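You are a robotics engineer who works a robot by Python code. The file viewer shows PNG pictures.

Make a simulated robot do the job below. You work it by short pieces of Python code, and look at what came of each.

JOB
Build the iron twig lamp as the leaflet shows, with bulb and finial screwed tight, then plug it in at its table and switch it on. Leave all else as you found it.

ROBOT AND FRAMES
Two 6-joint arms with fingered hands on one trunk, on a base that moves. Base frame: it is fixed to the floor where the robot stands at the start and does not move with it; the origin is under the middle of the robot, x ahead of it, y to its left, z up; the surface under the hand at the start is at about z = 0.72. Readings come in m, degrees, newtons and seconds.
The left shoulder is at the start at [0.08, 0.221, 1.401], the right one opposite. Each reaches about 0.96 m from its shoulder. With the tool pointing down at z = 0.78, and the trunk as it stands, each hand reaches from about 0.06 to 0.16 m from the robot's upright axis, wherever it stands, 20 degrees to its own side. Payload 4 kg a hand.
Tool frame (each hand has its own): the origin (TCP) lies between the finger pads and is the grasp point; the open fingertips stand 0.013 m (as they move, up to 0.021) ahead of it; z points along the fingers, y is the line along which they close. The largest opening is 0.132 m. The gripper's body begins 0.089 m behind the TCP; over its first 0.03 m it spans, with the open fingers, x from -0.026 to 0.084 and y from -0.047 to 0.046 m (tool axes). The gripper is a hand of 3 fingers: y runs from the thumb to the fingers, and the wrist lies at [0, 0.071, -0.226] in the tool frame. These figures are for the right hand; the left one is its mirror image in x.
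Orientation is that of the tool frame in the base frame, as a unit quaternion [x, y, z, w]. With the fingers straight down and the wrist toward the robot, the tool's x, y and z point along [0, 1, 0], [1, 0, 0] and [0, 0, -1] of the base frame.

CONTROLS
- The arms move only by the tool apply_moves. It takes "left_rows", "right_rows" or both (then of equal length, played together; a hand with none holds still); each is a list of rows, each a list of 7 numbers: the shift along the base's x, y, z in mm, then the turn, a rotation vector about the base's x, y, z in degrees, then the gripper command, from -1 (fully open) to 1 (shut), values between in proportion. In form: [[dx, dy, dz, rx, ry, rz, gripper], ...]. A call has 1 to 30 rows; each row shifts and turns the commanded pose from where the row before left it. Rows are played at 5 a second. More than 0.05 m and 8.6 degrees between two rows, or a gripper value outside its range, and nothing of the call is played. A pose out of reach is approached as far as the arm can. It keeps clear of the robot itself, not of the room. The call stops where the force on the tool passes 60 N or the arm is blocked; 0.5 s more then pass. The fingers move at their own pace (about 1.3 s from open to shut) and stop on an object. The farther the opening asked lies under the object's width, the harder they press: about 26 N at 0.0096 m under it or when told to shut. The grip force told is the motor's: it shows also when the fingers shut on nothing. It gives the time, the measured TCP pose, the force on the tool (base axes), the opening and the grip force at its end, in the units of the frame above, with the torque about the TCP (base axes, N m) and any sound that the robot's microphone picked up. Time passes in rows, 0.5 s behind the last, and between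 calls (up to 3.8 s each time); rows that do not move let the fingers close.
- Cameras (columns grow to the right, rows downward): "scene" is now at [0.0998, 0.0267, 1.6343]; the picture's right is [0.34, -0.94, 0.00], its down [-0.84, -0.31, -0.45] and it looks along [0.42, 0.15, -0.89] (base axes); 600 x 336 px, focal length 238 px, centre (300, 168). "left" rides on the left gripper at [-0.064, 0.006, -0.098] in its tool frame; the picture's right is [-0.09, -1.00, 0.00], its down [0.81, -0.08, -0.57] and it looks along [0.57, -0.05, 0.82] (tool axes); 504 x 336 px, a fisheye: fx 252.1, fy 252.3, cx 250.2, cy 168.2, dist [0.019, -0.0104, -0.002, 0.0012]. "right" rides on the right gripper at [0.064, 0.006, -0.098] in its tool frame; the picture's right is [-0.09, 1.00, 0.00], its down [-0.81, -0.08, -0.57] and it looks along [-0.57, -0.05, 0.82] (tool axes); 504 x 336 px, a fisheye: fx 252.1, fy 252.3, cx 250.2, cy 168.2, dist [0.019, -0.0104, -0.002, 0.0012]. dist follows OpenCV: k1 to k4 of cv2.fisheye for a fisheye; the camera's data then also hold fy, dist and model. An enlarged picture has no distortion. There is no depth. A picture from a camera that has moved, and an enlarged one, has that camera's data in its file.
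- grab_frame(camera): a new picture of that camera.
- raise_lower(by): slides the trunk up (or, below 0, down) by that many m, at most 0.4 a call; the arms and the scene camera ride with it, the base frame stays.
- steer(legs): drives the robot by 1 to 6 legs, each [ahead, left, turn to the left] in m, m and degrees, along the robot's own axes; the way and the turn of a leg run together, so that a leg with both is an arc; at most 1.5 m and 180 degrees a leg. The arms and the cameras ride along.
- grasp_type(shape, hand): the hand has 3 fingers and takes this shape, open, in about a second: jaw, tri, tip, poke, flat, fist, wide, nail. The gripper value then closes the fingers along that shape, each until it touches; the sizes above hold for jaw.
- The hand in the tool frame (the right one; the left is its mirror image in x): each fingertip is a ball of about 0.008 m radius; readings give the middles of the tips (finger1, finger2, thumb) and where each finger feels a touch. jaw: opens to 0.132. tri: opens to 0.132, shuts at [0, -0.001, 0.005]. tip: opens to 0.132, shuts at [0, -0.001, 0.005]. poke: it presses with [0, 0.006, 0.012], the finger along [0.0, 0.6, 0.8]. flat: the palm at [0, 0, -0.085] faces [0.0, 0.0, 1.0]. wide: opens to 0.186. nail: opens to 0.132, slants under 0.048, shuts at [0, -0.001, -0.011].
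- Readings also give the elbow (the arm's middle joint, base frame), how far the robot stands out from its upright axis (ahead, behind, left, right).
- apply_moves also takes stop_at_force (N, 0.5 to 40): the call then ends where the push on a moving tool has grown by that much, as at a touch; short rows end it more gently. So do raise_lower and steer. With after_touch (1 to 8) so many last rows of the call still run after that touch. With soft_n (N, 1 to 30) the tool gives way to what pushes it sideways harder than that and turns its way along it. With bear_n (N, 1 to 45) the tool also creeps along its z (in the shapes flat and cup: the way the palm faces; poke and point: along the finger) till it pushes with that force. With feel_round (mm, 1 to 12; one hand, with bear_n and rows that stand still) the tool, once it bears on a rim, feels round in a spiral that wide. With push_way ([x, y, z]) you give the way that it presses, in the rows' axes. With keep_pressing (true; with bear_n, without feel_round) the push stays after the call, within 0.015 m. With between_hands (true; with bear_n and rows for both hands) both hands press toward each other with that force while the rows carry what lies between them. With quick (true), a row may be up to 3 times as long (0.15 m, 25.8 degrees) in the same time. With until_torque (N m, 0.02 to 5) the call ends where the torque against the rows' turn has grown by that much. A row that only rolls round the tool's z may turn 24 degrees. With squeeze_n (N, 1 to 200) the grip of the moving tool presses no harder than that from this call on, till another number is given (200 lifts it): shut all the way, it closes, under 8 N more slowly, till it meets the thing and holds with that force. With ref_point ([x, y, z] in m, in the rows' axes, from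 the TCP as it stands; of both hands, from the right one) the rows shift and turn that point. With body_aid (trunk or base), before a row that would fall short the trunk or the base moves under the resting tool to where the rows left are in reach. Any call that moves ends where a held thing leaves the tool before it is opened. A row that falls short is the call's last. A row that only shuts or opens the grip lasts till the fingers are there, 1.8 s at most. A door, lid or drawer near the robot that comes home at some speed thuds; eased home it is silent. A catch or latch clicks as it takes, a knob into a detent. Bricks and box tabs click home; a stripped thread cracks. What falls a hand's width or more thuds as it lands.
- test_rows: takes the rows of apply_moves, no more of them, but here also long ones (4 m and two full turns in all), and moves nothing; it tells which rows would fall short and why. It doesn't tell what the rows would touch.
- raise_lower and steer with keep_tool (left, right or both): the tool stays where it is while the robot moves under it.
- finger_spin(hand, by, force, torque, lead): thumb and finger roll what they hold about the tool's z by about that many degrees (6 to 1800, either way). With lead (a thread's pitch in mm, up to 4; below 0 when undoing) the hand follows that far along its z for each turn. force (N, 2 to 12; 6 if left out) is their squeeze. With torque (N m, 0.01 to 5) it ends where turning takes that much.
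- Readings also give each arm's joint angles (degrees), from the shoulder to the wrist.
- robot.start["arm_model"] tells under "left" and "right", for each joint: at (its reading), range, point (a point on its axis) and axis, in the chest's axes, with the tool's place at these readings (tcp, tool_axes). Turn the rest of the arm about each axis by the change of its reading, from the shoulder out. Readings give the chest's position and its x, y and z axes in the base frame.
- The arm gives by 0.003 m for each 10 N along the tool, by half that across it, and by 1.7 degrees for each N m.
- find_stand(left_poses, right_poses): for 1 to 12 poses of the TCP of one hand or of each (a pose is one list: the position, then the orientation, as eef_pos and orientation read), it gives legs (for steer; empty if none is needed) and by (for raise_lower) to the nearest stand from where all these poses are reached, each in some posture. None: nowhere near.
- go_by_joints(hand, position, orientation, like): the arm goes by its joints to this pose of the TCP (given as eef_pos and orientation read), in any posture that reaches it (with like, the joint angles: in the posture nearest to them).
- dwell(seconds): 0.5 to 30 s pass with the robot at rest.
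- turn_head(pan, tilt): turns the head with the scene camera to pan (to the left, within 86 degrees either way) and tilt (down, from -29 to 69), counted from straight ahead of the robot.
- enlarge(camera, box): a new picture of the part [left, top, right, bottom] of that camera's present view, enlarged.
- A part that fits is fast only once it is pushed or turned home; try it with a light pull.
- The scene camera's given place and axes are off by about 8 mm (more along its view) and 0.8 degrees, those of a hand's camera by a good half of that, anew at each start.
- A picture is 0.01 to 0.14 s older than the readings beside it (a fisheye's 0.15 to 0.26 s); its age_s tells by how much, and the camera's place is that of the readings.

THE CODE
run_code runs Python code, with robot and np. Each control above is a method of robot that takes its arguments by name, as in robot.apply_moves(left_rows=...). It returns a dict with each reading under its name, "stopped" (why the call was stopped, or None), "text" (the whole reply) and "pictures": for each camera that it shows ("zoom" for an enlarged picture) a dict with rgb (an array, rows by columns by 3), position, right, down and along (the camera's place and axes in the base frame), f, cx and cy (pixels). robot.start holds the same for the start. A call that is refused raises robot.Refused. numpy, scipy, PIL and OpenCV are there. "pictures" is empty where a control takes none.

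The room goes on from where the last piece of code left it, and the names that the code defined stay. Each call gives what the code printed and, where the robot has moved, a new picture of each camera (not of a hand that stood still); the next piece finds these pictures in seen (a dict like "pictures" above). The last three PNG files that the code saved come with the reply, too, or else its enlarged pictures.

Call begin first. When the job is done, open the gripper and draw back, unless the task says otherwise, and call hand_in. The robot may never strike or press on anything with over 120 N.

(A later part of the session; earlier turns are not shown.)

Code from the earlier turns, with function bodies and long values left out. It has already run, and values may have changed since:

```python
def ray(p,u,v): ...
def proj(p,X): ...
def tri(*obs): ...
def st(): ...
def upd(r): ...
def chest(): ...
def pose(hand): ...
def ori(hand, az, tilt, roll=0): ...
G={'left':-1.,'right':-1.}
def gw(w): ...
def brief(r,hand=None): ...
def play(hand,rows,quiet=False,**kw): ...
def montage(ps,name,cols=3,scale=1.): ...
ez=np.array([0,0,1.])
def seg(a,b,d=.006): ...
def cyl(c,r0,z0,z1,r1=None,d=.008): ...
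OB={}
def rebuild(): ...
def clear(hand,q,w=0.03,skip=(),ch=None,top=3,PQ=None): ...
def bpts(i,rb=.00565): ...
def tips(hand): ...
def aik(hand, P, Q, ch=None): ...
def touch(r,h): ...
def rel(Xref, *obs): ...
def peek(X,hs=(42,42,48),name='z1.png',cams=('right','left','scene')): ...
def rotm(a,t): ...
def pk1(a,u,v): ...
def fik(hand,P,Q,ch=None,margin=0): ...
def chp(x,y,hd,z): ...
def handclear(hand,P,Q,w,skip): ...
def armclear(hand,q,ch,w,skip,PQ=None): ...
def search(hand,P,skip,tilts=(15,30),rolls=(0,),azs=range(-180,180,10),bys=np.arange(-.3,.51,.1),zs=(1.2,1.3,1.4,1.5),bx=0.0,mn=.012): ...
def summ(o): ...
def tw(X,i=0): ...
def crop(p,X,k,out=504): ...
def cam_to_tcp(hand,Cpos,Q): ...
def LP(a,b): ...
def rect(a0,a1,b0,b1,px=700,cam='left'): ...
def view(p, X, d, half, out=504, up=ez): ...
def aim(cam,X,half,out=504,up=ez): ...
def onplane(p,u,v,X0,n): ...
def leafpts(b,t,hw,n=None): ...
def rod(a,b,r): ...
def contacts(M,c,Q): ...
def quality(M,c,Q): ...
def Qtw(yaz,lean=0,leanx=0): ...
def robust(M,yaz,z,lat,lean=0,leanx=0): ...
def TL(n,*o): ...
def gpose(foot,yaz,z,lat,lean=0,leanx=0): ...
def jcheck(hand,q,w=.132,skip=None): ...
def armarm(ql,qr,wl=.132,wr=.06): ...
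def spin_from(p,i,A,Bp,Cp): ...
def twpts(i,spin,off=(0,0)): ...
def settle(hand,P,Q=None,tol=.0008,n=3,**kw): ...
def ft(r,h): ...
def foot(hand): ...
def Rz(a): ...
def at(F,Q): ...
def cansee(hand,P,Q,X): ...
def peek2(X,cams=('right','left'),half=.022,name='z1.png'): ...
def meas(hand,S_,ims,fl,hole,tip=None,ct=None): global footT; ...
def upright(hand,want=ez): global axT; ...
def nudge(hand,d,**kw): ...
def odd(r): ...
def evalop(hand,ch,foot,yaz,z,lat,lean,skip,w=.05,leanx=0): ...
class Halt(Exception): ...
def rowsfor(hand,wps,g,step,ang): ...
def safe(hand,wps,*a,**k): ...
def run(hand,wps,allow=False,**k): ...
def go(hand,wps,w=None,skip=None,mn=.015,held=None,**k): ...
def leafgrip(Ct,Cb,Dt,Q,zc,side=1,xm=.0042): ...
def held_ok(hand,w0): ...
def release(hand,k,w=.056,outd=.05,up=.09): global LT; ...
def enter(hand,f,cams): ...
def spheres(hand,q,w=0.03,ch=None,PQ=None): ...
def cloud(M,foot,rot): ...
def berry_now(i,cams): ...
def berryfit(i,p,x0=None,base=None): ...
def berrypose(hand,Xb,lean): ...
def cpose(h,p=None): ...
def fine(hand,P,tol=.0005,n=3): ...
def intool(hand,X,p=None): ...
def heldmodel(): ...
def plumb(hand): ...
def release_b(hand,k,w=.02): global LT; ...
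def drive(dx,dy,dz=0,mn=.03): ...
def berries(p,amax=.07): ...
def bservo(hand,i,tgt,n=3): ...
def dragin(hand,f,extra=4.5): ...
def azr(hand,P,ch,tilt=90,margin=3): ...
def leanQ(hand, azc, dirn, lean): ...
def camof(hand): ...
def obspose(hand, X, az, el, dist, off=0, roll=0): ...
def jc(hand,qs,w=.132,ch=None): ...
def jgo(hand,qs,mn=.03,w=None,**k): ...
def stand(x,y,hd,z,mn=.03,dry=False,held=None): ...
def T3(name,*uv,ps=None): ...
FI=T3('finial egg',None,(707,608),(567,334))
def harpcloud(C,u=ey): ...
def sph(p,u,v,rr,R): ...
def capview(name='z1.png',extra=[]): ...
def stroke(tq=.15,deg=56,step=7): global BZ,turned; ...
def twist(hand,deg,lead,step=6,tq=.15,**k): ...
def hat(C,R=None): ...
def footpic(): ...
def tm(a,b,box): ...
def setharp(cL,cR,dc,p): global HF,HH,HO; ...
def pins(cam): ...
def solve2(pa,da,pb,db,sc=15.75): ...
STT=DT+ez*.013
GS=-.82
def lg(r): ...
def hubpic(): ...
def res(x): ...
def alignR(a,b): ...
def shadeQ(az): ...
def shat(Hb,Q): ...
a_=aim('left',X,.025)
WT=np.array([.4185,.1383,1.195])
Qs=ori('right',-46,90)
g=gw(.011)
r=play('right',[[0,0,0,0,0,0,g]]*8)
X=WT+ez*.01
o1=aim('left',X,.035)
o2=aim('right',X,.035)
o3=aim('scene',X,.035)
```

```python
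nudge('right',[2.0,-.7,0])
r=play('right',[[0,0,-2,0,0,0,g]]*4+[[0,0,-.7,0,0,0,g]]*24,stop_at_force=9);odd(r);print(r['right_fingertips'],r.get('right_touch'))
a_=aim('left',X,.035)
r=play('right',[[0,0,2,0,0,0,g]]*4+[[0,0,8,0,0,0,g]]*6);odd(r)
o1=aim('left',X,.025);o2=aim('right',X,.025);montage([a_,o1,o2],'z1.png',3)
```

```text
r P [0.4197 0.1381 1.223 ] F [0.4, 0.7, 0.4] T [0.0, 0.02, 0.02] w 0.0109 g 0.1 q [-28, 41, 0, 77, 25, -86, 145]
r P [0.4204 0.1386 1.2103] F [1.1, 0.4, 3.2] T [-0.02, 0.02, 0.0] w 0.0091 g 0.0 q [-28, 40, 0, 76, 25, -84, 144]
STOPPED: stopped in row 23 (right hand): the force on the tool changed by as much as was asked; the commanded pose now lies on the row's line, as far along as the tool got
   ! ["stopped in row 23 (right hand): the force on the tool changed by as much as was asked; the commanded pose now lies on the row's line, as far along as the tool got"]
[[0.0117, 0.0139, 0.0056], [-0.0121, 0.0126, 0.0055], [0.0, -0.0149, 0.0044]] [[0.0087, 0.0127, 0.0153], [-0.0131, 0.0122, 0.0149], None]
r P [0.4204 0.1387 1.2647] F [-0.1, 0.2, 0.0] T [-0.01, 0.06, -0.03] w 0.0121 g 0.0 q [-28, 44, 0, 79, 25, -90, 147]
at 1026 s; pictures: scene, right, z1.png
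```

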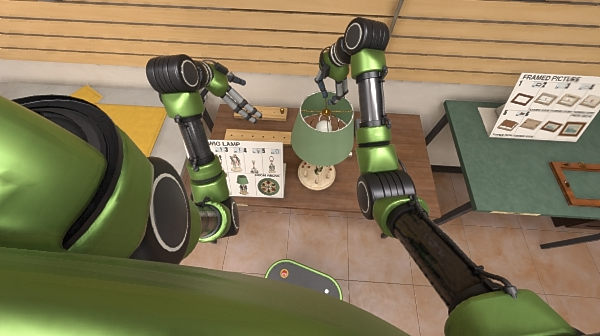

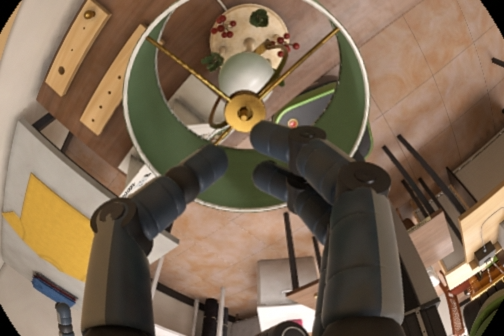

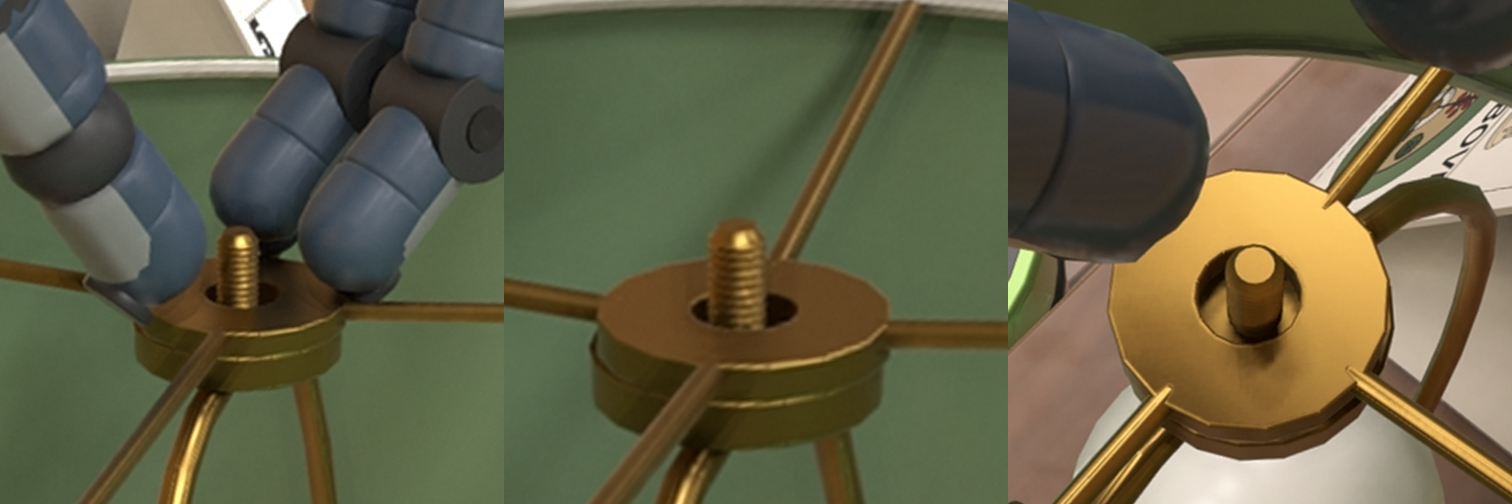

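```python
P_,Q_=pose('right')
go('right',[(np.array([.40,-.02,1.30]),Q_),(np.array([.33,-.15,1.28]),ori('right',-15,45)),(np.array([.22,-.22,1.22]),ori('right',0,5))],w=.03,mn=.03)
print(pose('left'))
safe('left',[(np.array([.46,.36,1.22]),ori('left',105,90))],.132)
for bx,by,z in ((.06,.22,1.45),(.06,.28,1.45),(.06,.28,1.42),(.06,.34,1.42),(.06,.3,1.4),(.07,.28,1.47)):
    ch=chp(bx,by,-25,z)
    print(bx,by,z,[(az,[(int(q[3]),int(q[6]),clear('left',q,.05,['rack2','table','fin'],ch,2)) for q in fik('left',FI+ez*.005,ori('left',az,90),ch,3) if q[5]<0]) for az in (100,115)],clear('right',st()['right_joint angles'],.03,[],ch,1))
```

```text
clear (0.051, 'harp', 'tip', 0, 1, 13) arm-arm 0.209 end q [32, 5, 0, 96, 87, -98, 14] held 
r P [ 0.219 -0.22   1.219] F [-0.7, 0.6, 0.3] T [0.04, 0.03, 0.02] w 0.0121 g 0.0 q [32, 4, 0, 97, 88, -98, 14]
  err mm [-1.  0. -1.] deg [ 0.47 -0.06 -0.34]
(array([0.3936, 0.3813, 1.2979]), array([[ 0.2526, -0.9556,  0.1518],
       [-0.7512, -0.2926, -0.5917],
       [ 0.6098,  0.0354, -0.7918]]))
clear (0.096, 'shade', 'tip', 0, 10, 10) arm-arm 0.346 end q [11, 21, 0, 110, -18, -95, -158] held 
0.06 0.22 1.45 [(100, [(42, -145, [(0.024, 'shade', 'elbow'), (0.047, 'wall', 'fing')])]), (115, [(37, -121, [(0.019, 'shade', 'elbow'), (0.053, 'wall', 'fing')])])] [(0.213, 'shade', 'elbow')]
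0.06 0.28 1.45 [(100, [(34, -133, [(0.047, 'wall', 'fing'), (0.056, 'shade', 'elbow')])]), (115, [(26, -110, [(0.051, 'shade', 'elbow'), (0.053, 'wall', 'fing')])])] [(0.18, 'shade', 'elbow')]
0.06 0.28 1.42 [(100, [(46, -139, [(0.031, 'leaflet', 'elbow'), (0.047, 'wall', 'fing')])]), (115, [(42, -118, [(0.043, 'leaflet', 'elbow'), (0.043, 'shade', 'elbow')])])] [(0.178, 'shade', 'elbow')]
0.06 0.34 1.42 [(100, [(36, -129, [(0.047, 'wall', 'fing'), (0.053, 'leaflet', 'elbow')])]), (115, [(28, -108, [(0.053, 'wall', 'fing'), (0.073, 'shade', 'elbow')])])] [(0.124, 'shade', 'fing')]
0.06 0.3 1.4 [(100, [(50, -139, [(0.013, 'leaflet', 'elbow'), (0.047, 'wall', 'fing')])]), (115, [(45, -119, [(0.025, 'leaflet', 'elbow'), (0.049, 'shade', 'elbow')])])] [(0.161, 'shade', 'fing')]
0.07 0.28 1.47 [(100, [(29, -128, [(0.047, 'wall', 'fing'), (0.061, 'shade', 'elbow')])]), (115, [])] [(0.175, 'shade', 'elbow')]
at 1032 s; pictures: scene, right
```

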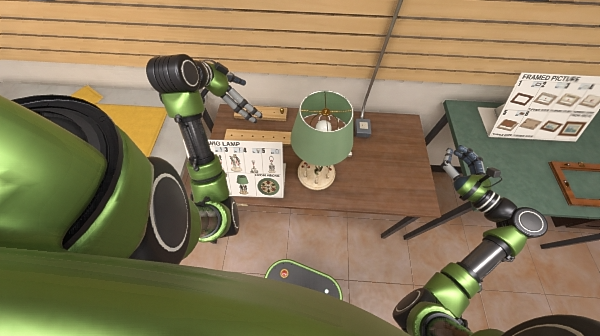

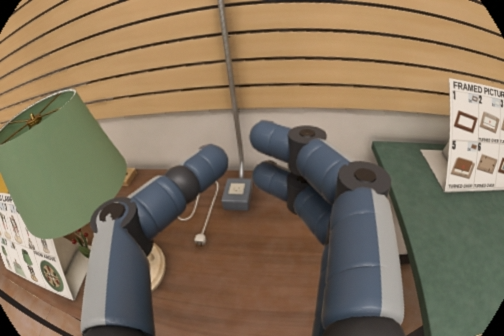

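```python
Qf=ori('left',105,90)
go('left',[(np.array([.46,.36,1.22]),Qf)],w=.132,mn=.04)
r=upd(robot.grasp_type(shape='tip',hand='left'));odd(r);G['left']=-1
stand(.06,.31,-25,1.583,mn=.04)
go('left',[(np.array([.78,.33,1.08]),Qf),(np.array([FI[0],FI[1],1.01]),Qf)],w=.132,mn=.03,g=gw(.05))
f1=aim('left',FI,.03)
x0,y0,h0=st()['robot x, y, heading'];stand(x0,y0,h0,1.44,mn=.03)
f2=aim('left',FI,.03);f3=aim('scene',FI,.03);montage([f1,f2,f3],'z1.png',3)
```

```text
clear (0.096, 'shade', 'tip', 0, 10, 10) arm-arm 0.346 end q [11, 21, 0, 110, -18, -95, -158] held 
l P [0.4604 0.3607 1.2207] F [0.4, 0.1, -0.1] T [-0.01, 0.01, 0.03] w 0.131 g 0.0 q [11, 20, 0, 112, -18, -96, -159]
  err mm [0.4 0.7 0.7] deg [-0.25  0.05 -0.14]
stand clear (0.101, 'shade', 'tip', 'left', 12)
[0.0547, 0.3027, -24.8] [0.0598, 0.3037, 1.5838]
l P [0.7243 0.38   1.2202] F [0.6, -0.6, -0.1] T [0.01, -0.02, 0.0] w 0.131 g 0.1 q [11, 20, 0, 112, -18, -96, -159]
r P [ 0.486  -0.2001  1.2203] F [-0.2, -0.2, -0.3] T [-0.02, -0.02, 0.02] w 0.0121 g 0.1 q [32, 4, 0, 97, 88, -98, 14]
clear (0.036, 'wall', 'tip', 1, 6, 6) arm-arm 0.341 end q [5, 28, 0, 62, -25, -58, -138] held 
l P [0.812  0.3019 1.0103] F [-0.1, -0.5, 0.0] T [0.04, 0.02, -0.05] w 0.0494 g 0.1 q [5, 28, 0, 63, -25, -59, -138]
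  err mm [2.8 0.5 0.3] deg [-0.18  0.14 -0.14]
stand clear (0.054, 'leaflet', 'elbow', 'left', 27)
[0.0546, 0.3027, -24.8] [0.0595, 0.3024, 1.4403]
l P [0.8112 0.3021 0.8662] F [0.1, -0.6, 0.0] T [-0.02, 0.02, 0.02] w 0.0494 g 0.1 q [5, 28, 0, 63, -25, -59, -138]
r P [ 0.4854 -0.2011  1.0773] F [-0.3, 0.4, -0.8] T [0.03, 0.03, -0.02] w 0.0121 g 0.0 q [32, 4, 0, 97, 88, -98, 14]
at 1042 s; pictures: scene, right, left, z1.png
```

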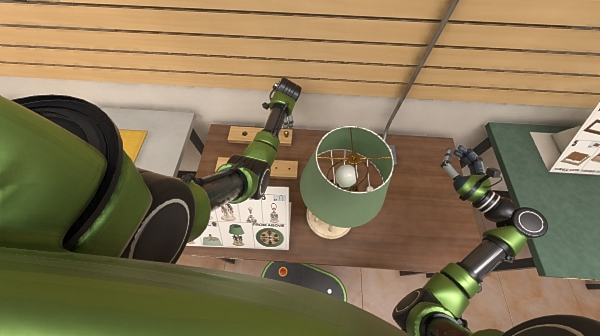

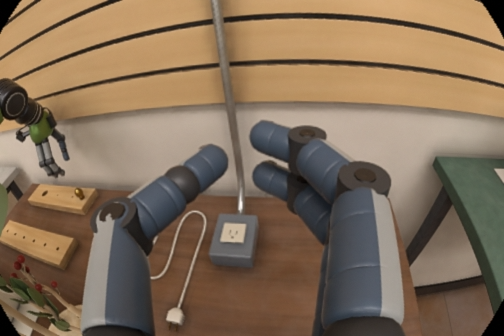

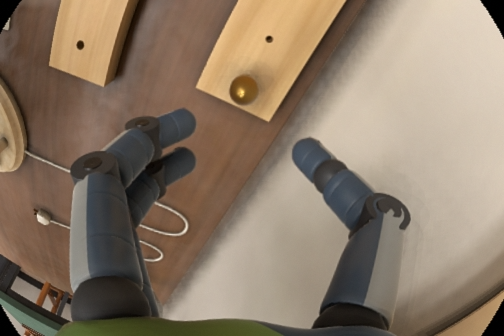

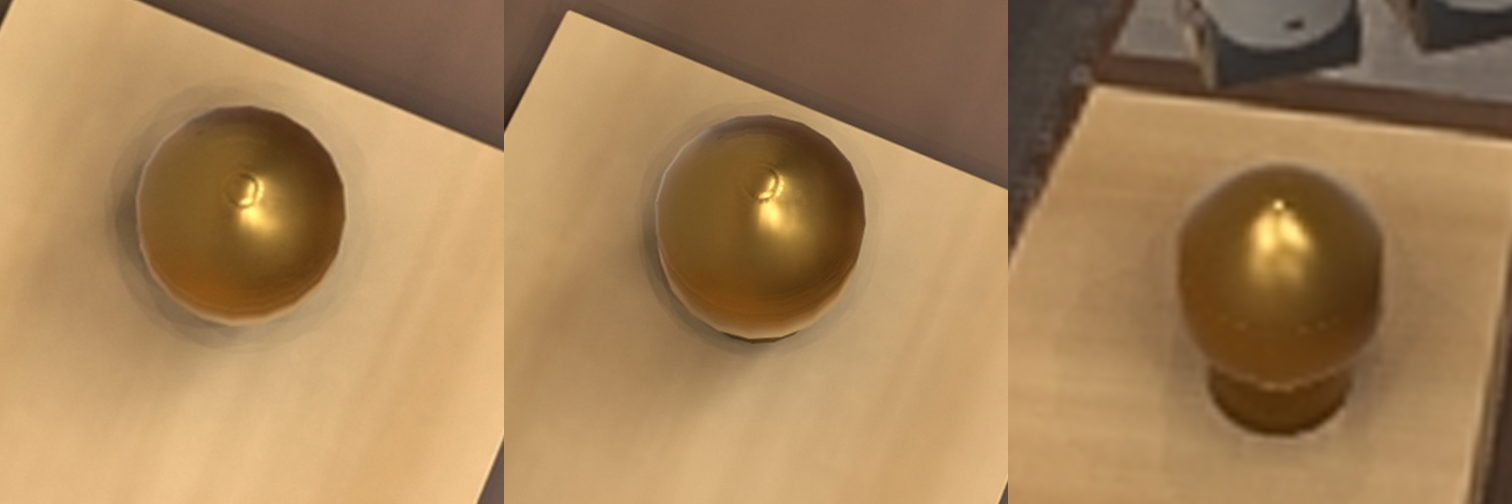

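```python
E0=T3('egg',(241,214),(256,222),(273,268),ps=(f1,f2,f3))
r=go('left',[(np.array([E0[0],E0[1],.80]),Qf)],w=.05,mn=.005,step=.012,stop_at_force=2)
f2=aim('left',E0,.03);f4=aim('right',E0+ez*.01,.045);f3=aim('scene',E0+ez*.01,.045);montage([f2,f4,f3],'z1.png',3)
for o in (f2,f4,f3): print([proj(o,t).round() for t in tips('left')])
```

```text
egg [0.8107 0.2974 0.7636] [1.4 1.1 1.8]
clear (0.016, 'fin', 'tip', 0, 5, 5) arm-arm 0.345 end q [5, 33, 0, 43, -31, -46, -129] held 
l P [0.8094 0.2963 0.8016] F [-0.2, -0.3, -0.5] T [0.01, -0.02, -0.01] w 0.0494 g 0.0 q [4, 31, 0, 46, -31, -47, -130]
  err mm [-1.3 -1.1  1.6] deg [ 0.16  0.02 -0.21]
[array([610., 247.]), array([616.,  24.]), array([-87.,  78.])]
[array([ 83., 207.]), array([191., 247.]), array([364.,  66.])]
[array([237., 348.]), array([375., 325.]), array([215.,  27.])]
at 1046 s; pictures: scene, left, z1.png
```

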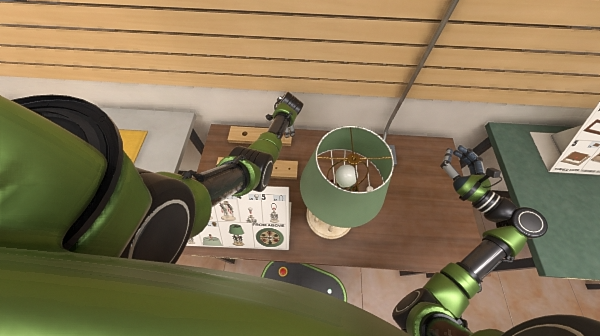

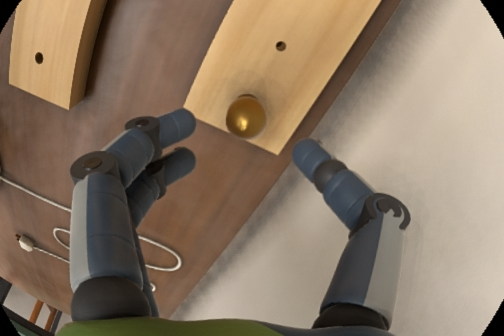

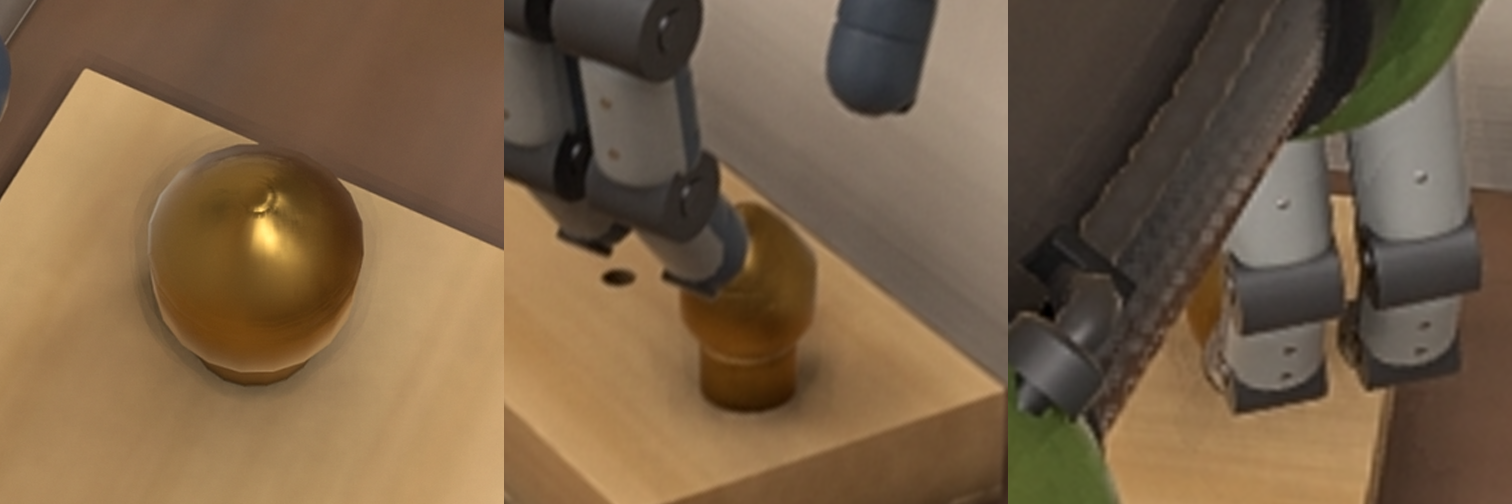

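```python
E1,e=tri((f2,257,252),(f4,245-7,287-5));c=intool('left',E1,f2);print(E1,e,c)
o,d=ray(f2,257,252);print(intool('left',o+d*.0124*f2['f']/107,f2))
P_,Q_=pose('left');d=Q_@(c-np.array([0,1.5,4.5]));print(d);g=gw(.04)
r=play('left',[[*(d/5),0,0,0,g]]*5+[[0,0,0,0,0,0,g]],stop_at_force=2);odd(r)
f2=aim('left',E1,.03);f4=aim('right',E1,.035);montage([f2,f4],'z1.png',3)
for o in (f2,f4): print([proj(o,t).round() for t in tips('left')])
```

```text
[0.8093 0.299  0.7674] [0.0004 0.0004] [-2.6 -0.5 33.9]
[-2.3 -0.7 33.9]
[  1.2592   3.107  -29.3919]
l P [0.8113 0.2996 0.771 ] F [0.5, 0.5, -0.4] T [-0.02, -0.02, -0.01] w 0.0391 g 0.0 q [5, 35, 0, 34, -35, -40, -123]
[array([476., 354.]), array([459., 175.]), array([-10., 249.])]
[array([ 70., 319.]), array([210., 362.]), array([381., 163.])]
at 1047 s; pictures: scene, left, z1.png
```

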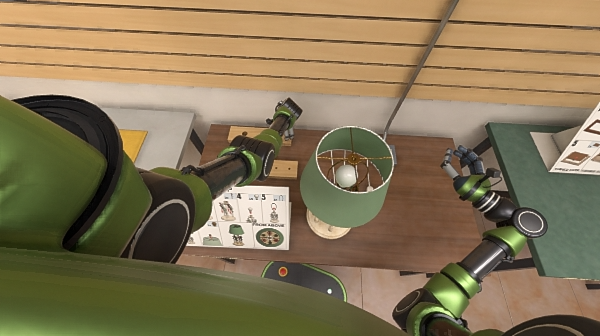

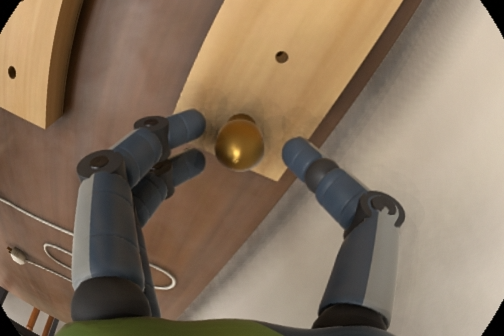

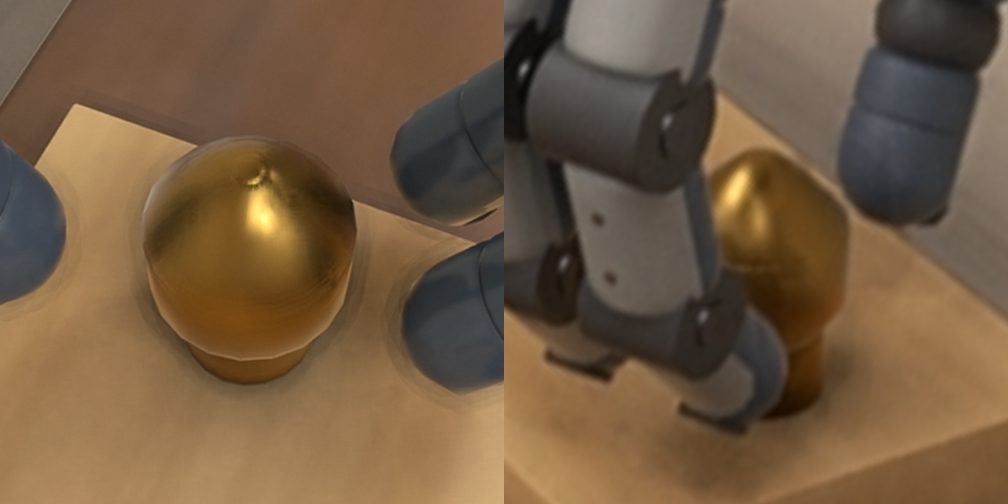

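```python
E2,e=tri((f2,250,245),(f4,256-11,255-5));c=intool('left',E2,f2);print(E2,e,c)
o,d=ray(f2,250,245);print(intool('left',o+d*.0124*f2['f']/106.5,f2))
assert np.abs(c-np.array([0,1.5,4.5])).max()<3
r=play('left',[[0,0,0,0,0,0,gw(.028)]]*2+[[0,0,0,0,0,0,1]]*4,squeeze_n=7);odd(r);print(r['left_fingertips'],r.get('left_touch'))
g0=aim('left',E1,.03);z0=pose('left')[0].copy()
r=play('left',[[0,0,1.5,0,0,0,1]]*8,stop_at_force=4);odd(r);print(r['left_fingertips'],r.get('left_touch'))
dz=pose('left')[0]-z0
f2=aim('left',E1+dz,.03);f4=aim('right',E1,.035);montage([g0,f2,f4],'z1.png',3)
```

```text
[0.8089 0.299  0.7681] [0.0008 0.0008] [-0.7  2.6  5.5]
[-1.3  2.1  3.4]
l P [0.8116 0.2997 0.7709] F [-0.4, 0.4, -0.6] T [-0.05, 0.03, 0.0] w 0.0175 g 5.2 q [5, 35, 0, 34, -35, -40, -123]
[[-0.0116, 0.0173, 0.0043], [0.0123, 0.0153, 0.0053], [0.0006, -0.0176, 0.0038]] [[-0.0077, 0.0112, 0.0052], [0.0077, 0.0097, 0.0051], [-0.0001, -0.0108, 0.0033]]
l P [0.812  0.2994 0.7814] F [0.1, 0.6, -0.2] T [-0.03, 0.01, 0.02] w 0.0175 g 5.3 q [5, 33, 0, 39, -33, -43, -126]
[[-0.0116, 0.0173, 0.0043], [0.0123, 0.0153, 0.0053], [0.0006, -0.0176, 0.0038]] [[-0.0085, 0.0111, 0.0051], [0.0072, 0.0106, 0.005], [0.0002, -0.0114, 0.0044]]
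at 1051 s; pictures: scene, left, z1.png
```

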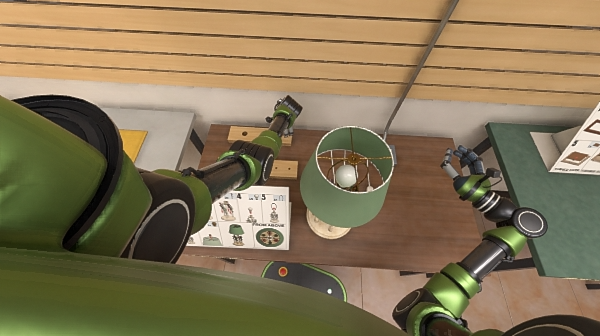

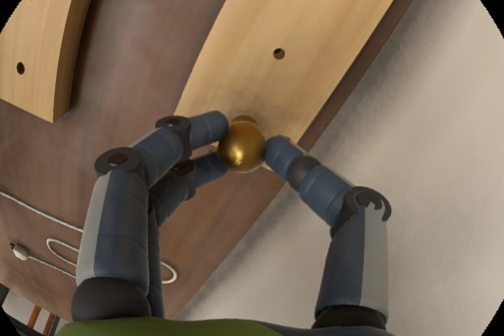

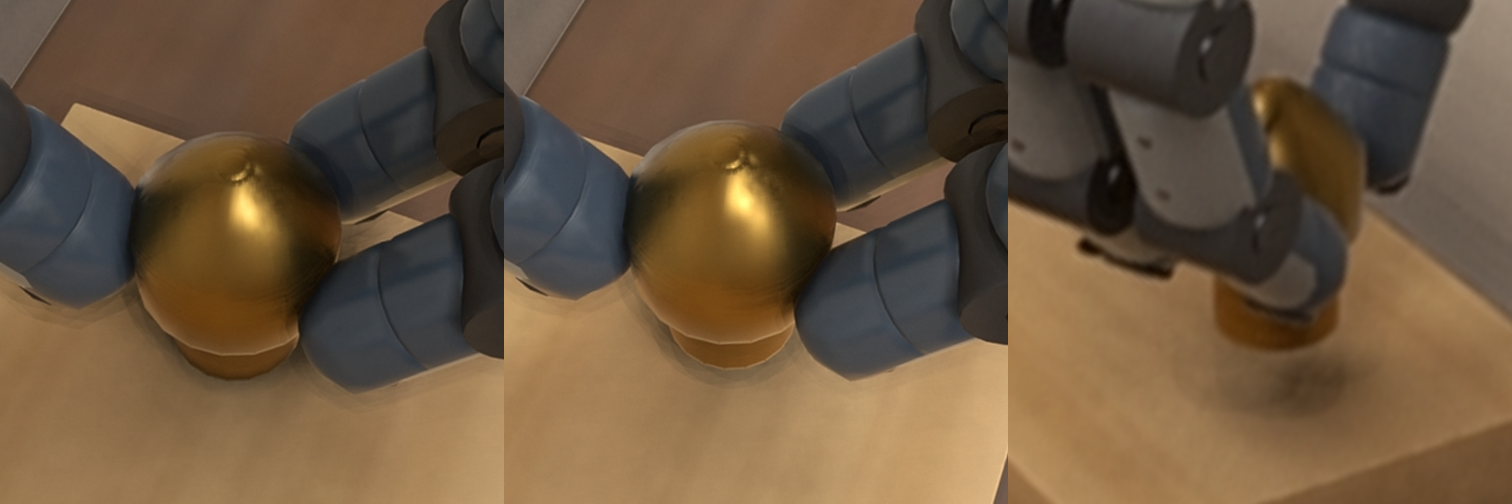

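```python
OB.pop('fin');rebuild();HFN=np.array([[0,.001,.005,.0125],[0,.001,.018,.009]])
r=play('left',[[0,0,10,0,0,0,1]]*3,quiet=True);odd(r)
x0,y0,h0=st()['robot x, y, heading'];stand(x0,y0,h0,1.583,mn=.025,held=('left',HFN))
go('left',[(np.array([.80,.33,1.10]),Qf),(np.array([.78,.36,1.26]),Qf)],w=.02,mn=.03,held=HFN,step=.025)
print(st()['left_fingertips'],st().get('left_touch'))
stand(-.28,.21,-25,1.583,mn=.04,held=('left',HFN))
print(azr('left',[*WT[:2],1.225],chest()))
for az in (10,25,40,55):
    P,Q=obspose('right',STT,az,17,.29,10,0);print(az,P.round(3),[(np.round(q).astype(int).tolist(),clear('right',q,.132,[],None,1)) for q in fik('right',P,Q,None,5) if q[5]<0])
```

```text
stand clear (0.055, 'leaflet', 'elbow', 'left', 0)
held (0.044, 'rack2', 0)
[0.0546, 0.3027, -24.8] [0.062, 0.3033, 1.5803]
l P [0.8116 0.3005 0.9561] F [0.2, -0.3, -1.2] T [-0.04, 0.01, 0.02] w 0.0175 g 5.8 q [5, 30, 0, 51, -29, -50, -132]
r P [ 0.4861 -0.2016  1.2192] F [0.6, -0.6, 0.5] T [-0.03, 0.02, -0.06] w 0.0121 g 0.0 q [32, 4, 0, 97, 88, -98, 14]
clear (0.055, 'wall', 'fing', 0, 1, 12) arm-arm 0.344 end q [10, 32, 0, 101, -19, -96, -158] held (0.1, 'wall', 0, 1)
l P [0.78   0.3598 1.2593] F [0.5, -0.1, -0.2] T [-0.01, -0.04, 0.01] w 0.0172 g 6.5 q [10, 31, 0, 102, -19, -97, -159]
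  err mm [ 0.  -0.2 -0.7] deg [ 0.16  0.02 -0.21]
[[-0.0119, 0.0159, 0.0048], [0.0123, 0.0153, 0.0053], [0.0006, -0.0176, 0.0038]] [[-0.0081, 0.0115, 0.0048], [0.0084, 0.0102, 0.0045], [0.0, -0.0108, 0.0043]]
stand clear (0.055, 'shade', 'tip', 'left', 22)
held (0.051, 'shade', 22)
[-0.2751, 0.2142, -24.7] [-0.2715, 0.2122, 1.5803]
l P [0.4473 0.2676 1.2599] F [-0.2, 0.6, -0.4] T [0.01, -0.03, 0.01] w 0.0172 g 7.0 q [10, 31, 0, 102, -19, -97, -159]
r P [ 0.1524 -0.2943  1.2192] F [-0.3, 0.3, 0.2] T [-0.02, -0.01, 0.02] w 0.0121 g 0.0 q [32, 4, 0, 97, 88, -98, 14]
.................1111111..2222222...
10 [0.249 0.115 1.239] [([-30, -6, 0, 103, 92, -45, -1], [(0.083, 'shade', 'tip')])]
25 [0.261 0.072 1.239] [([-15, 1, 0, 95, 94, -74, 0], [(0.083, 'shade', 'tip')])]
40 [0.284 0.033 1.239] [([-7, 15, 0, 78, 96, -97, -1], [(0.084, 'shade', 'tip')])]
55 [0.316 0.002 1.239] []
at 1061 s; pictures: scene, right, left
```

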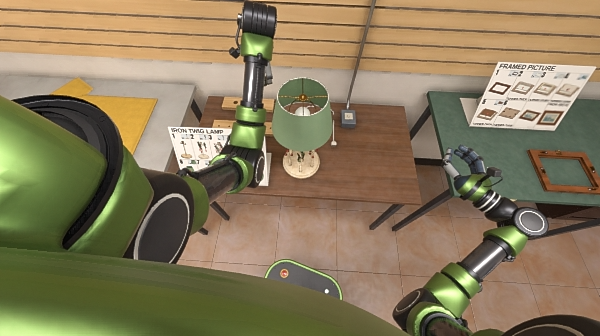

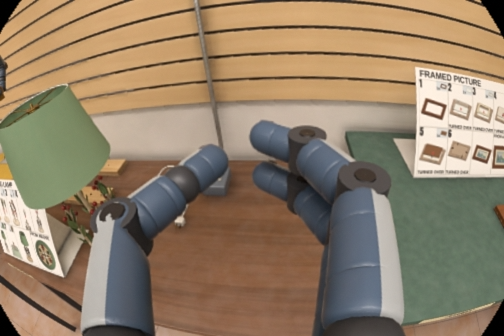

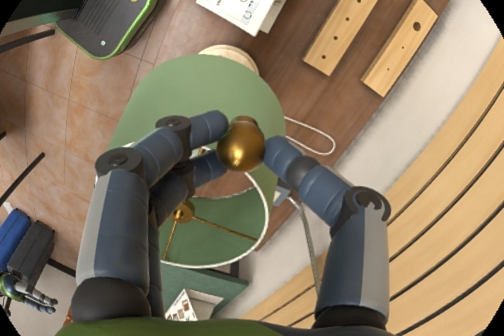

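```python
Po,Qo=obspose('right',STT,32,17,.28,10,0)
go('right',[(Po+np.array([-.04,-.1,.02]),Qo),(Po,Qo)],w=.132,mn=.04,g=-1)
Qf=ori('left',138,90);FO=np.array([0,.001,.0255])
go('left',[(STT+ez*.025-Qf@FO,Qf),(STT+ez*.011-Qf@FO,Qf)],w=.02,mn=.01,held=HFN,step=.015)
X=STT+ez*.008
o1=aim('right',X,.03);o2=aim('left',X,.03);o3=aim('scene',X,.03);montage([o1,o2,o3],'z1.png',3)
```

```text
clear (0.074, 'shade', 'tip', 1, 9, 9) arm-arm 0.129 end q [-12, 8, 0, 86, 96, -85, -1] held 
r P [0.2776 0.0586 1.2362] F [-1.0, 0.2, -0.3] T [0.0, -0.03, 0.0] w 0.1319 g 0.0 q [-12, 8, 0, 87, 96, -85, -1]
  err mm [-1.   0.8  0.1] deg [ 0.08 -0.08  0.09]
clear (0.027, 'harp', 'tip', 1, 1, 1) arm-arm 0.057 end q [-6, 38, 0, 86, -42, -109, -120] held (0.008, 'harp', 1, 1)
l P [0.4186 0.1364 1.2401] F [1.2, -0.4, -1.0] T [0.0, 0.03, 0.01] w 0.0169 g 7.4 q [-7, 37, 0, 87, -42, -110, -120]
  err mm [-1.1 -2.8 -0.4] deg [-0.11  0.04 -0.09]
at 1068 s; pictures: scene, right, left, z1.png
```

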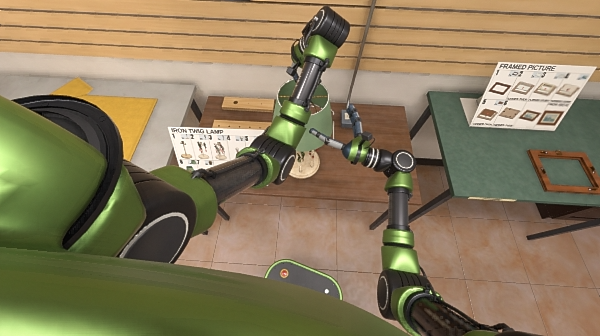

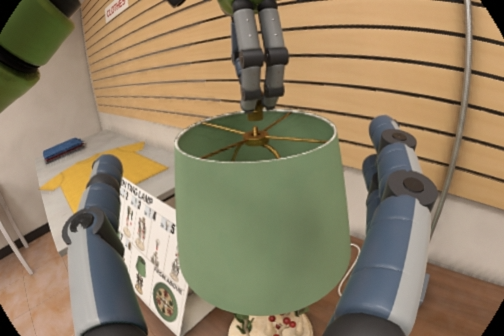

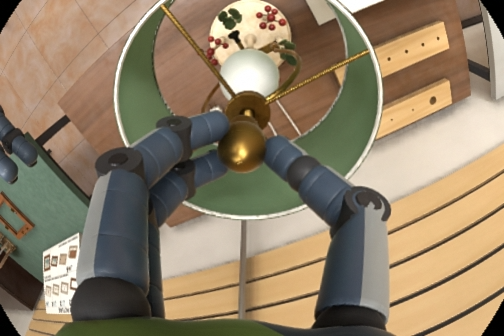

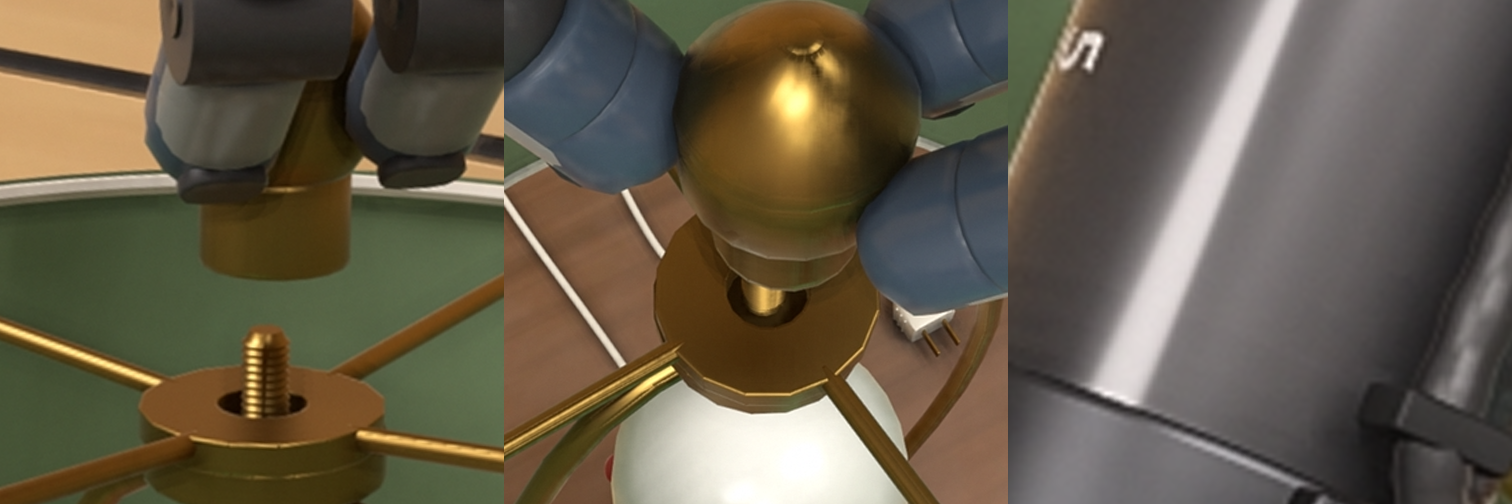

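```python
o=np.linalg.solve(np.array([o1['right'][:2],o2['right'][:2]]),[1.3,2.7]);print(o)
nudge('left',[-o[0]*.9,-o[1]*.9,-6],stop_at_force=2)
X=STT
o1=aim('right',X,.022);o2=aim('left',X,.022);montage([o1,o2],'z1.png',3)
```

```text
[-1.2828 -2.4175]
l P [0.4214 0.1381 1.2339] F [0.1, 0.6, -0.7] T [0.03, -0.03, 0.0] w 0.0169 g 7.0 q [-6, 37, 0, 87, -42, -109, -120]
at 1069 s; pictures: scene, left, z1.png
```

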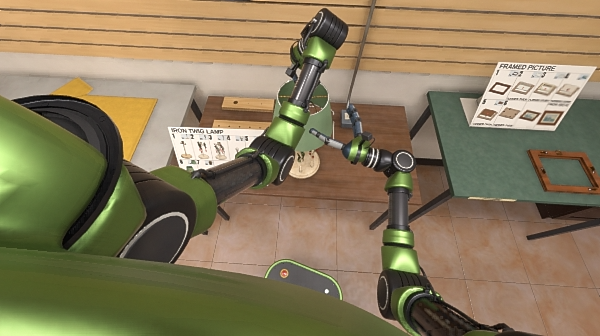

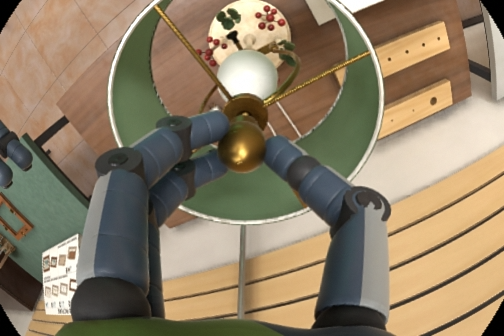

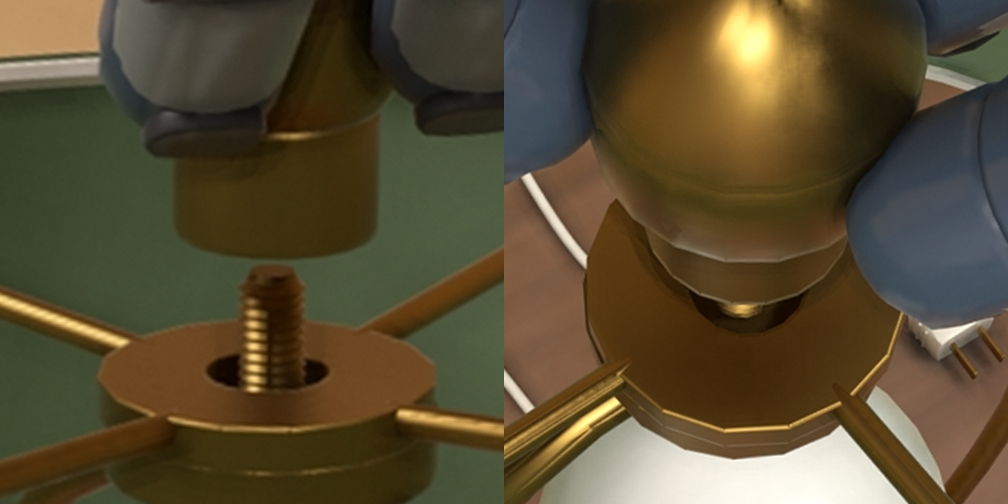

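```python
r=play('left',[[.1,.15,-.5,0,0,0,1]]*2+[[0,0,-.5,0,0,0,1]]*14,stop_at_force=1.8);odd(r);print(r['left_fingertips'],r.get('left_touch'))
o1=aim('right',X,.022);o2=aim('left',X,.022);montage([o1,o2],'z1.png',3)
```

```text
l P [0.4193 0.1383 1.2259] F [-0.4, 1.1, -2.0] T [-0.01, 0.01, 0.0] w 0.0171 g 7.4 q [-7, 36, 0, 86, -42, -108, -119]
STOPPED: stopped in row 16 (left hand): the force on the tool changed by as much as was asked; the commanded pose now lies on the row's line, as far along as the tool got
heard pop
   ! ['heard: pop', "stopped in row 16 (left hand): the force on the tool changed by as much as was asked; the commanded pose now lies on the row's line, as far along as the tool got"]
[[-0.0119, 0.016, 0.0051], [0.0123, 0.0153, 0.0053], [-0.0005, -0.0186, 0.0038]] [[-0.0084, 0.0107, 0.0044], [0.0086, 0.0101, 0.005], [-0.0001, -0.0107, 0.004]]
at 1073 s; pictures: scene, left, z1.png
```

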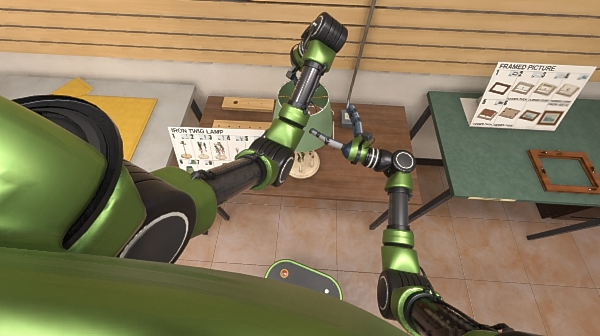

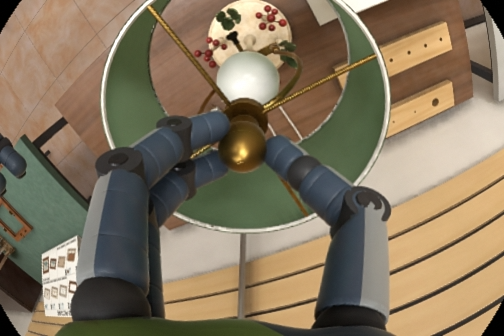

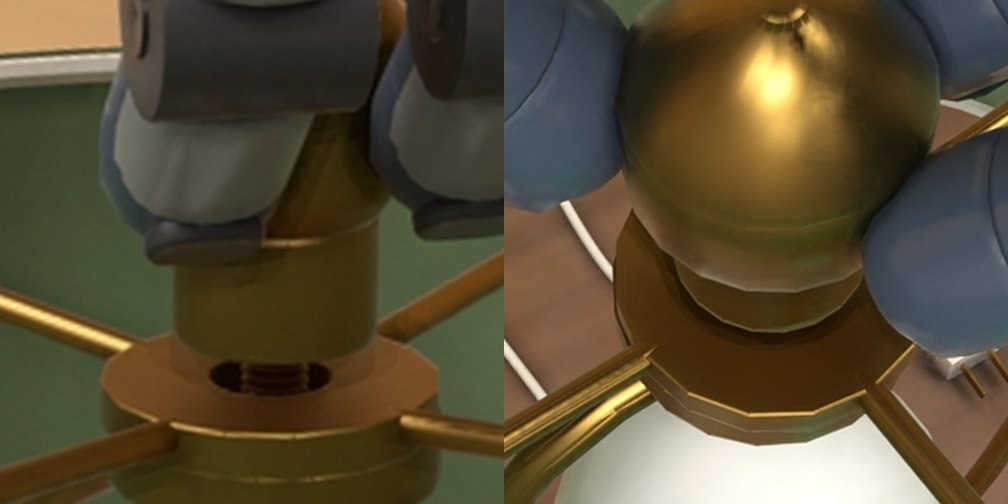

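```python
r=nudge('left',[0,.2,-.6]);odd(r)
r=upd(robot.finger_spin(hand='left',by=360,force=5,torque=.05,lead=1.25));odd(r);brief(r,'left');print(r['left_fingertips'])
o1=aim('right',X,.022);o2=aim('left',X,.022);o3=aim('right',X-ez*.05,.16);montage([o1,o2,o3],'z1.png',3)
```

```text
l P [0.4194 0.1384 1.2259] F [-0.7, 0.2, -0.9] T [-0.01, -0.01, 0.02] w 0.0171 g 7.1 q [-7, 36, 0, 86, -42, -108, -119]
   ! ['fingers rolled: 280.0', 'strokes: 9']
l P [0.4204 0.1364 1.2255] F [0.6, -0.8, -0.8] T [-0.02, -0.01, 0.01] w 0.024 g 0.0 q [-4, 31, 0, 96, -23, -93, -151]
[[-0.0128, 0.0209, 0.0063], [0.0118, 0.0212, 0.0057], [0.0, -0.0213, 0.0041]]
at 1133 s; pictures: scene, left, z1.png
```

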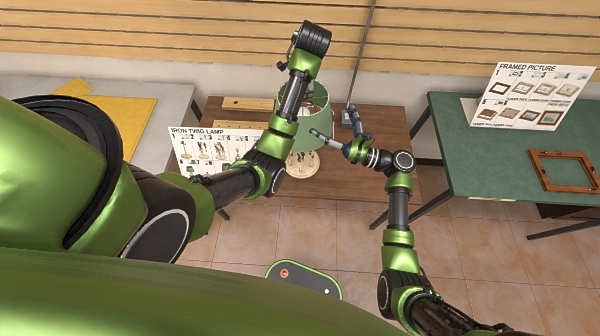

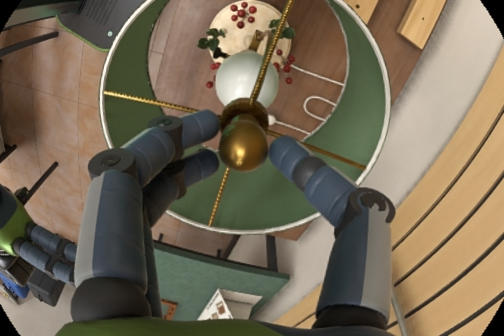

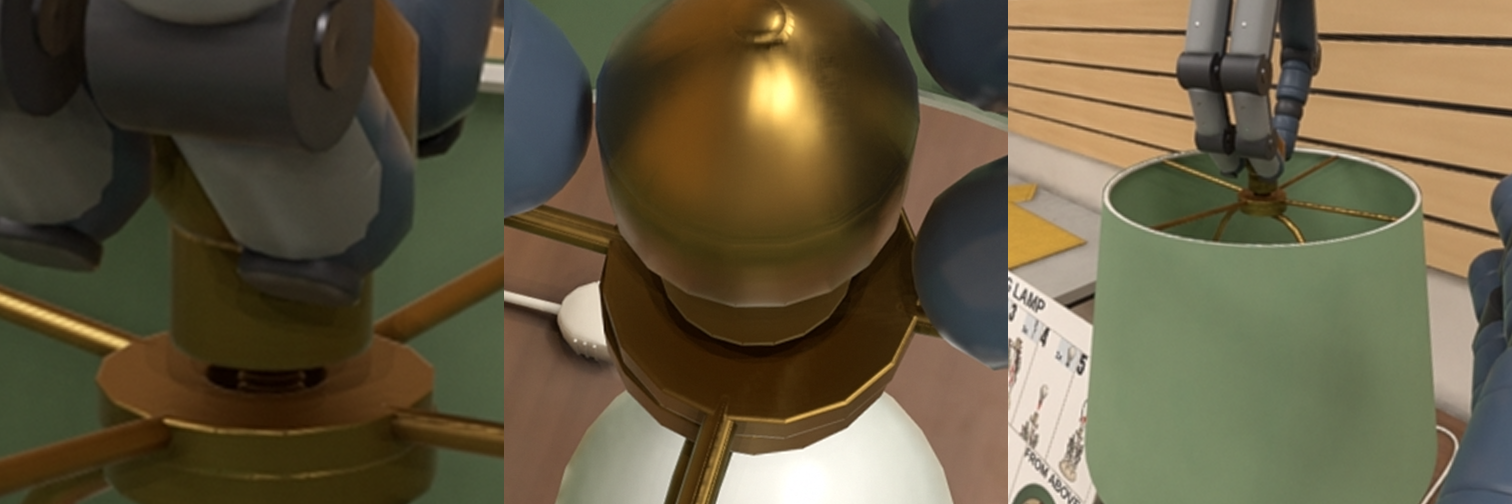

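```python
ims=[]
for i in range(2):
    r=upd(robot.finger_spin(hand='left',by=360,force=5,torque=.05,lead=.94));odd(r);brief(r,'left')
    ims.append(aim('right',X,.022))
    if r['stopped'] or 'tight' in r['text'] or 'slip' in r['text']: break
ims.append(aim('left',X,.022));montage(ims,'z1.png',3)
```

```text
! ['fingers rolled: 270.0', 'strokes: 9']
l P [0.4206 0.1366 1.2254] F [-0.7, 0.0, -0.1] T [0.0, 0.02, -0.01] w 0.0206 g 0.1 q [-4, 32, 0, 94, -23, -94, -151]
   ! ['fingers rolled: 240.0', 'strokes: 8']
l P [0.4209 0.1366 1.2252] F [0.4, -0.6, 0.1] T [0.03, 0.02, -0.01] w 0.0226 g 0.1 q [-4, 32, 0, 94, -23, -94, -151]
at 1257 s; pictures: scene, z1.png
```

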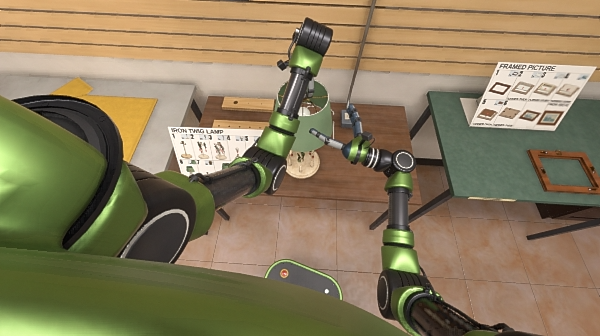

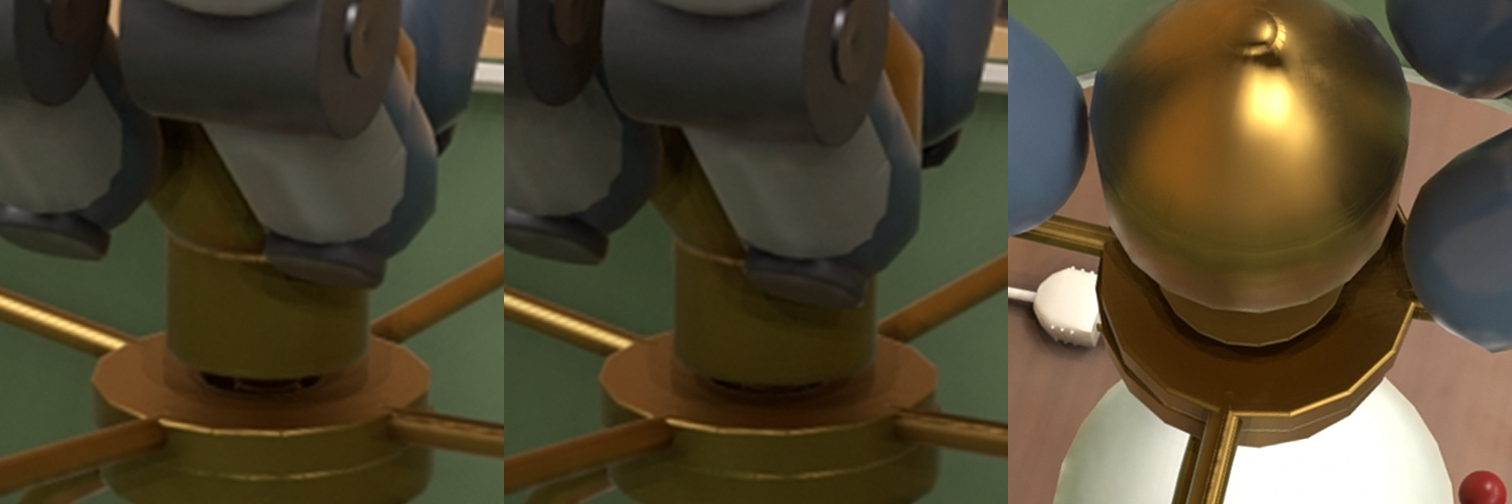

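```python
ims=[]
for i in range(3):
    r=upd(robot.finger_spin(hand='left',by=360,force=5,torque=.05,lead=.94));odd(r);brief(r,'left')
    ims.append(aim('right',X,.022))
    if r['stopped'] or 'tight' in r['text'] or 'slip' in r['text']: break
montage(ims,'z1.png',3)
```

```text
! ['fingers rolled: 270.0', 'strokes: 9']
l P [0.4209 0.1381 1.224 ] F [-0.2, -0.4, 0.2] T [-0.02, 0.01, -0.03] w 0.022 g 0.1 q [-4, 32, 0, 93, -23, -95, -151]
   ! ['fingers rolled: 270.0', 'strokes: 9']
l P [0.4198 0.1373 1.2248] F [-0.5, 0.4, 0.2] T [0.0, -0.02, -0.01] w 0.0226 g 0.1 q [-4, 33, 0, 93, -23, -96, -150]
   ! ['fingers rolled: 150.0', 'strokes: 5', 'stopped: it has come off its thread and is still held']
l P [0.4207 0.1356 1.223 ] F [0.6, -0.4, 0.4] T [0.0, -0.01, 0.02] w 0.0161 g 5.2 q [-4, 33, 0, 92, -23, -96, -150]
STOPPED: it has come off its thread and is still held
at 1425 s; pictures: scene, left, z1.png
```

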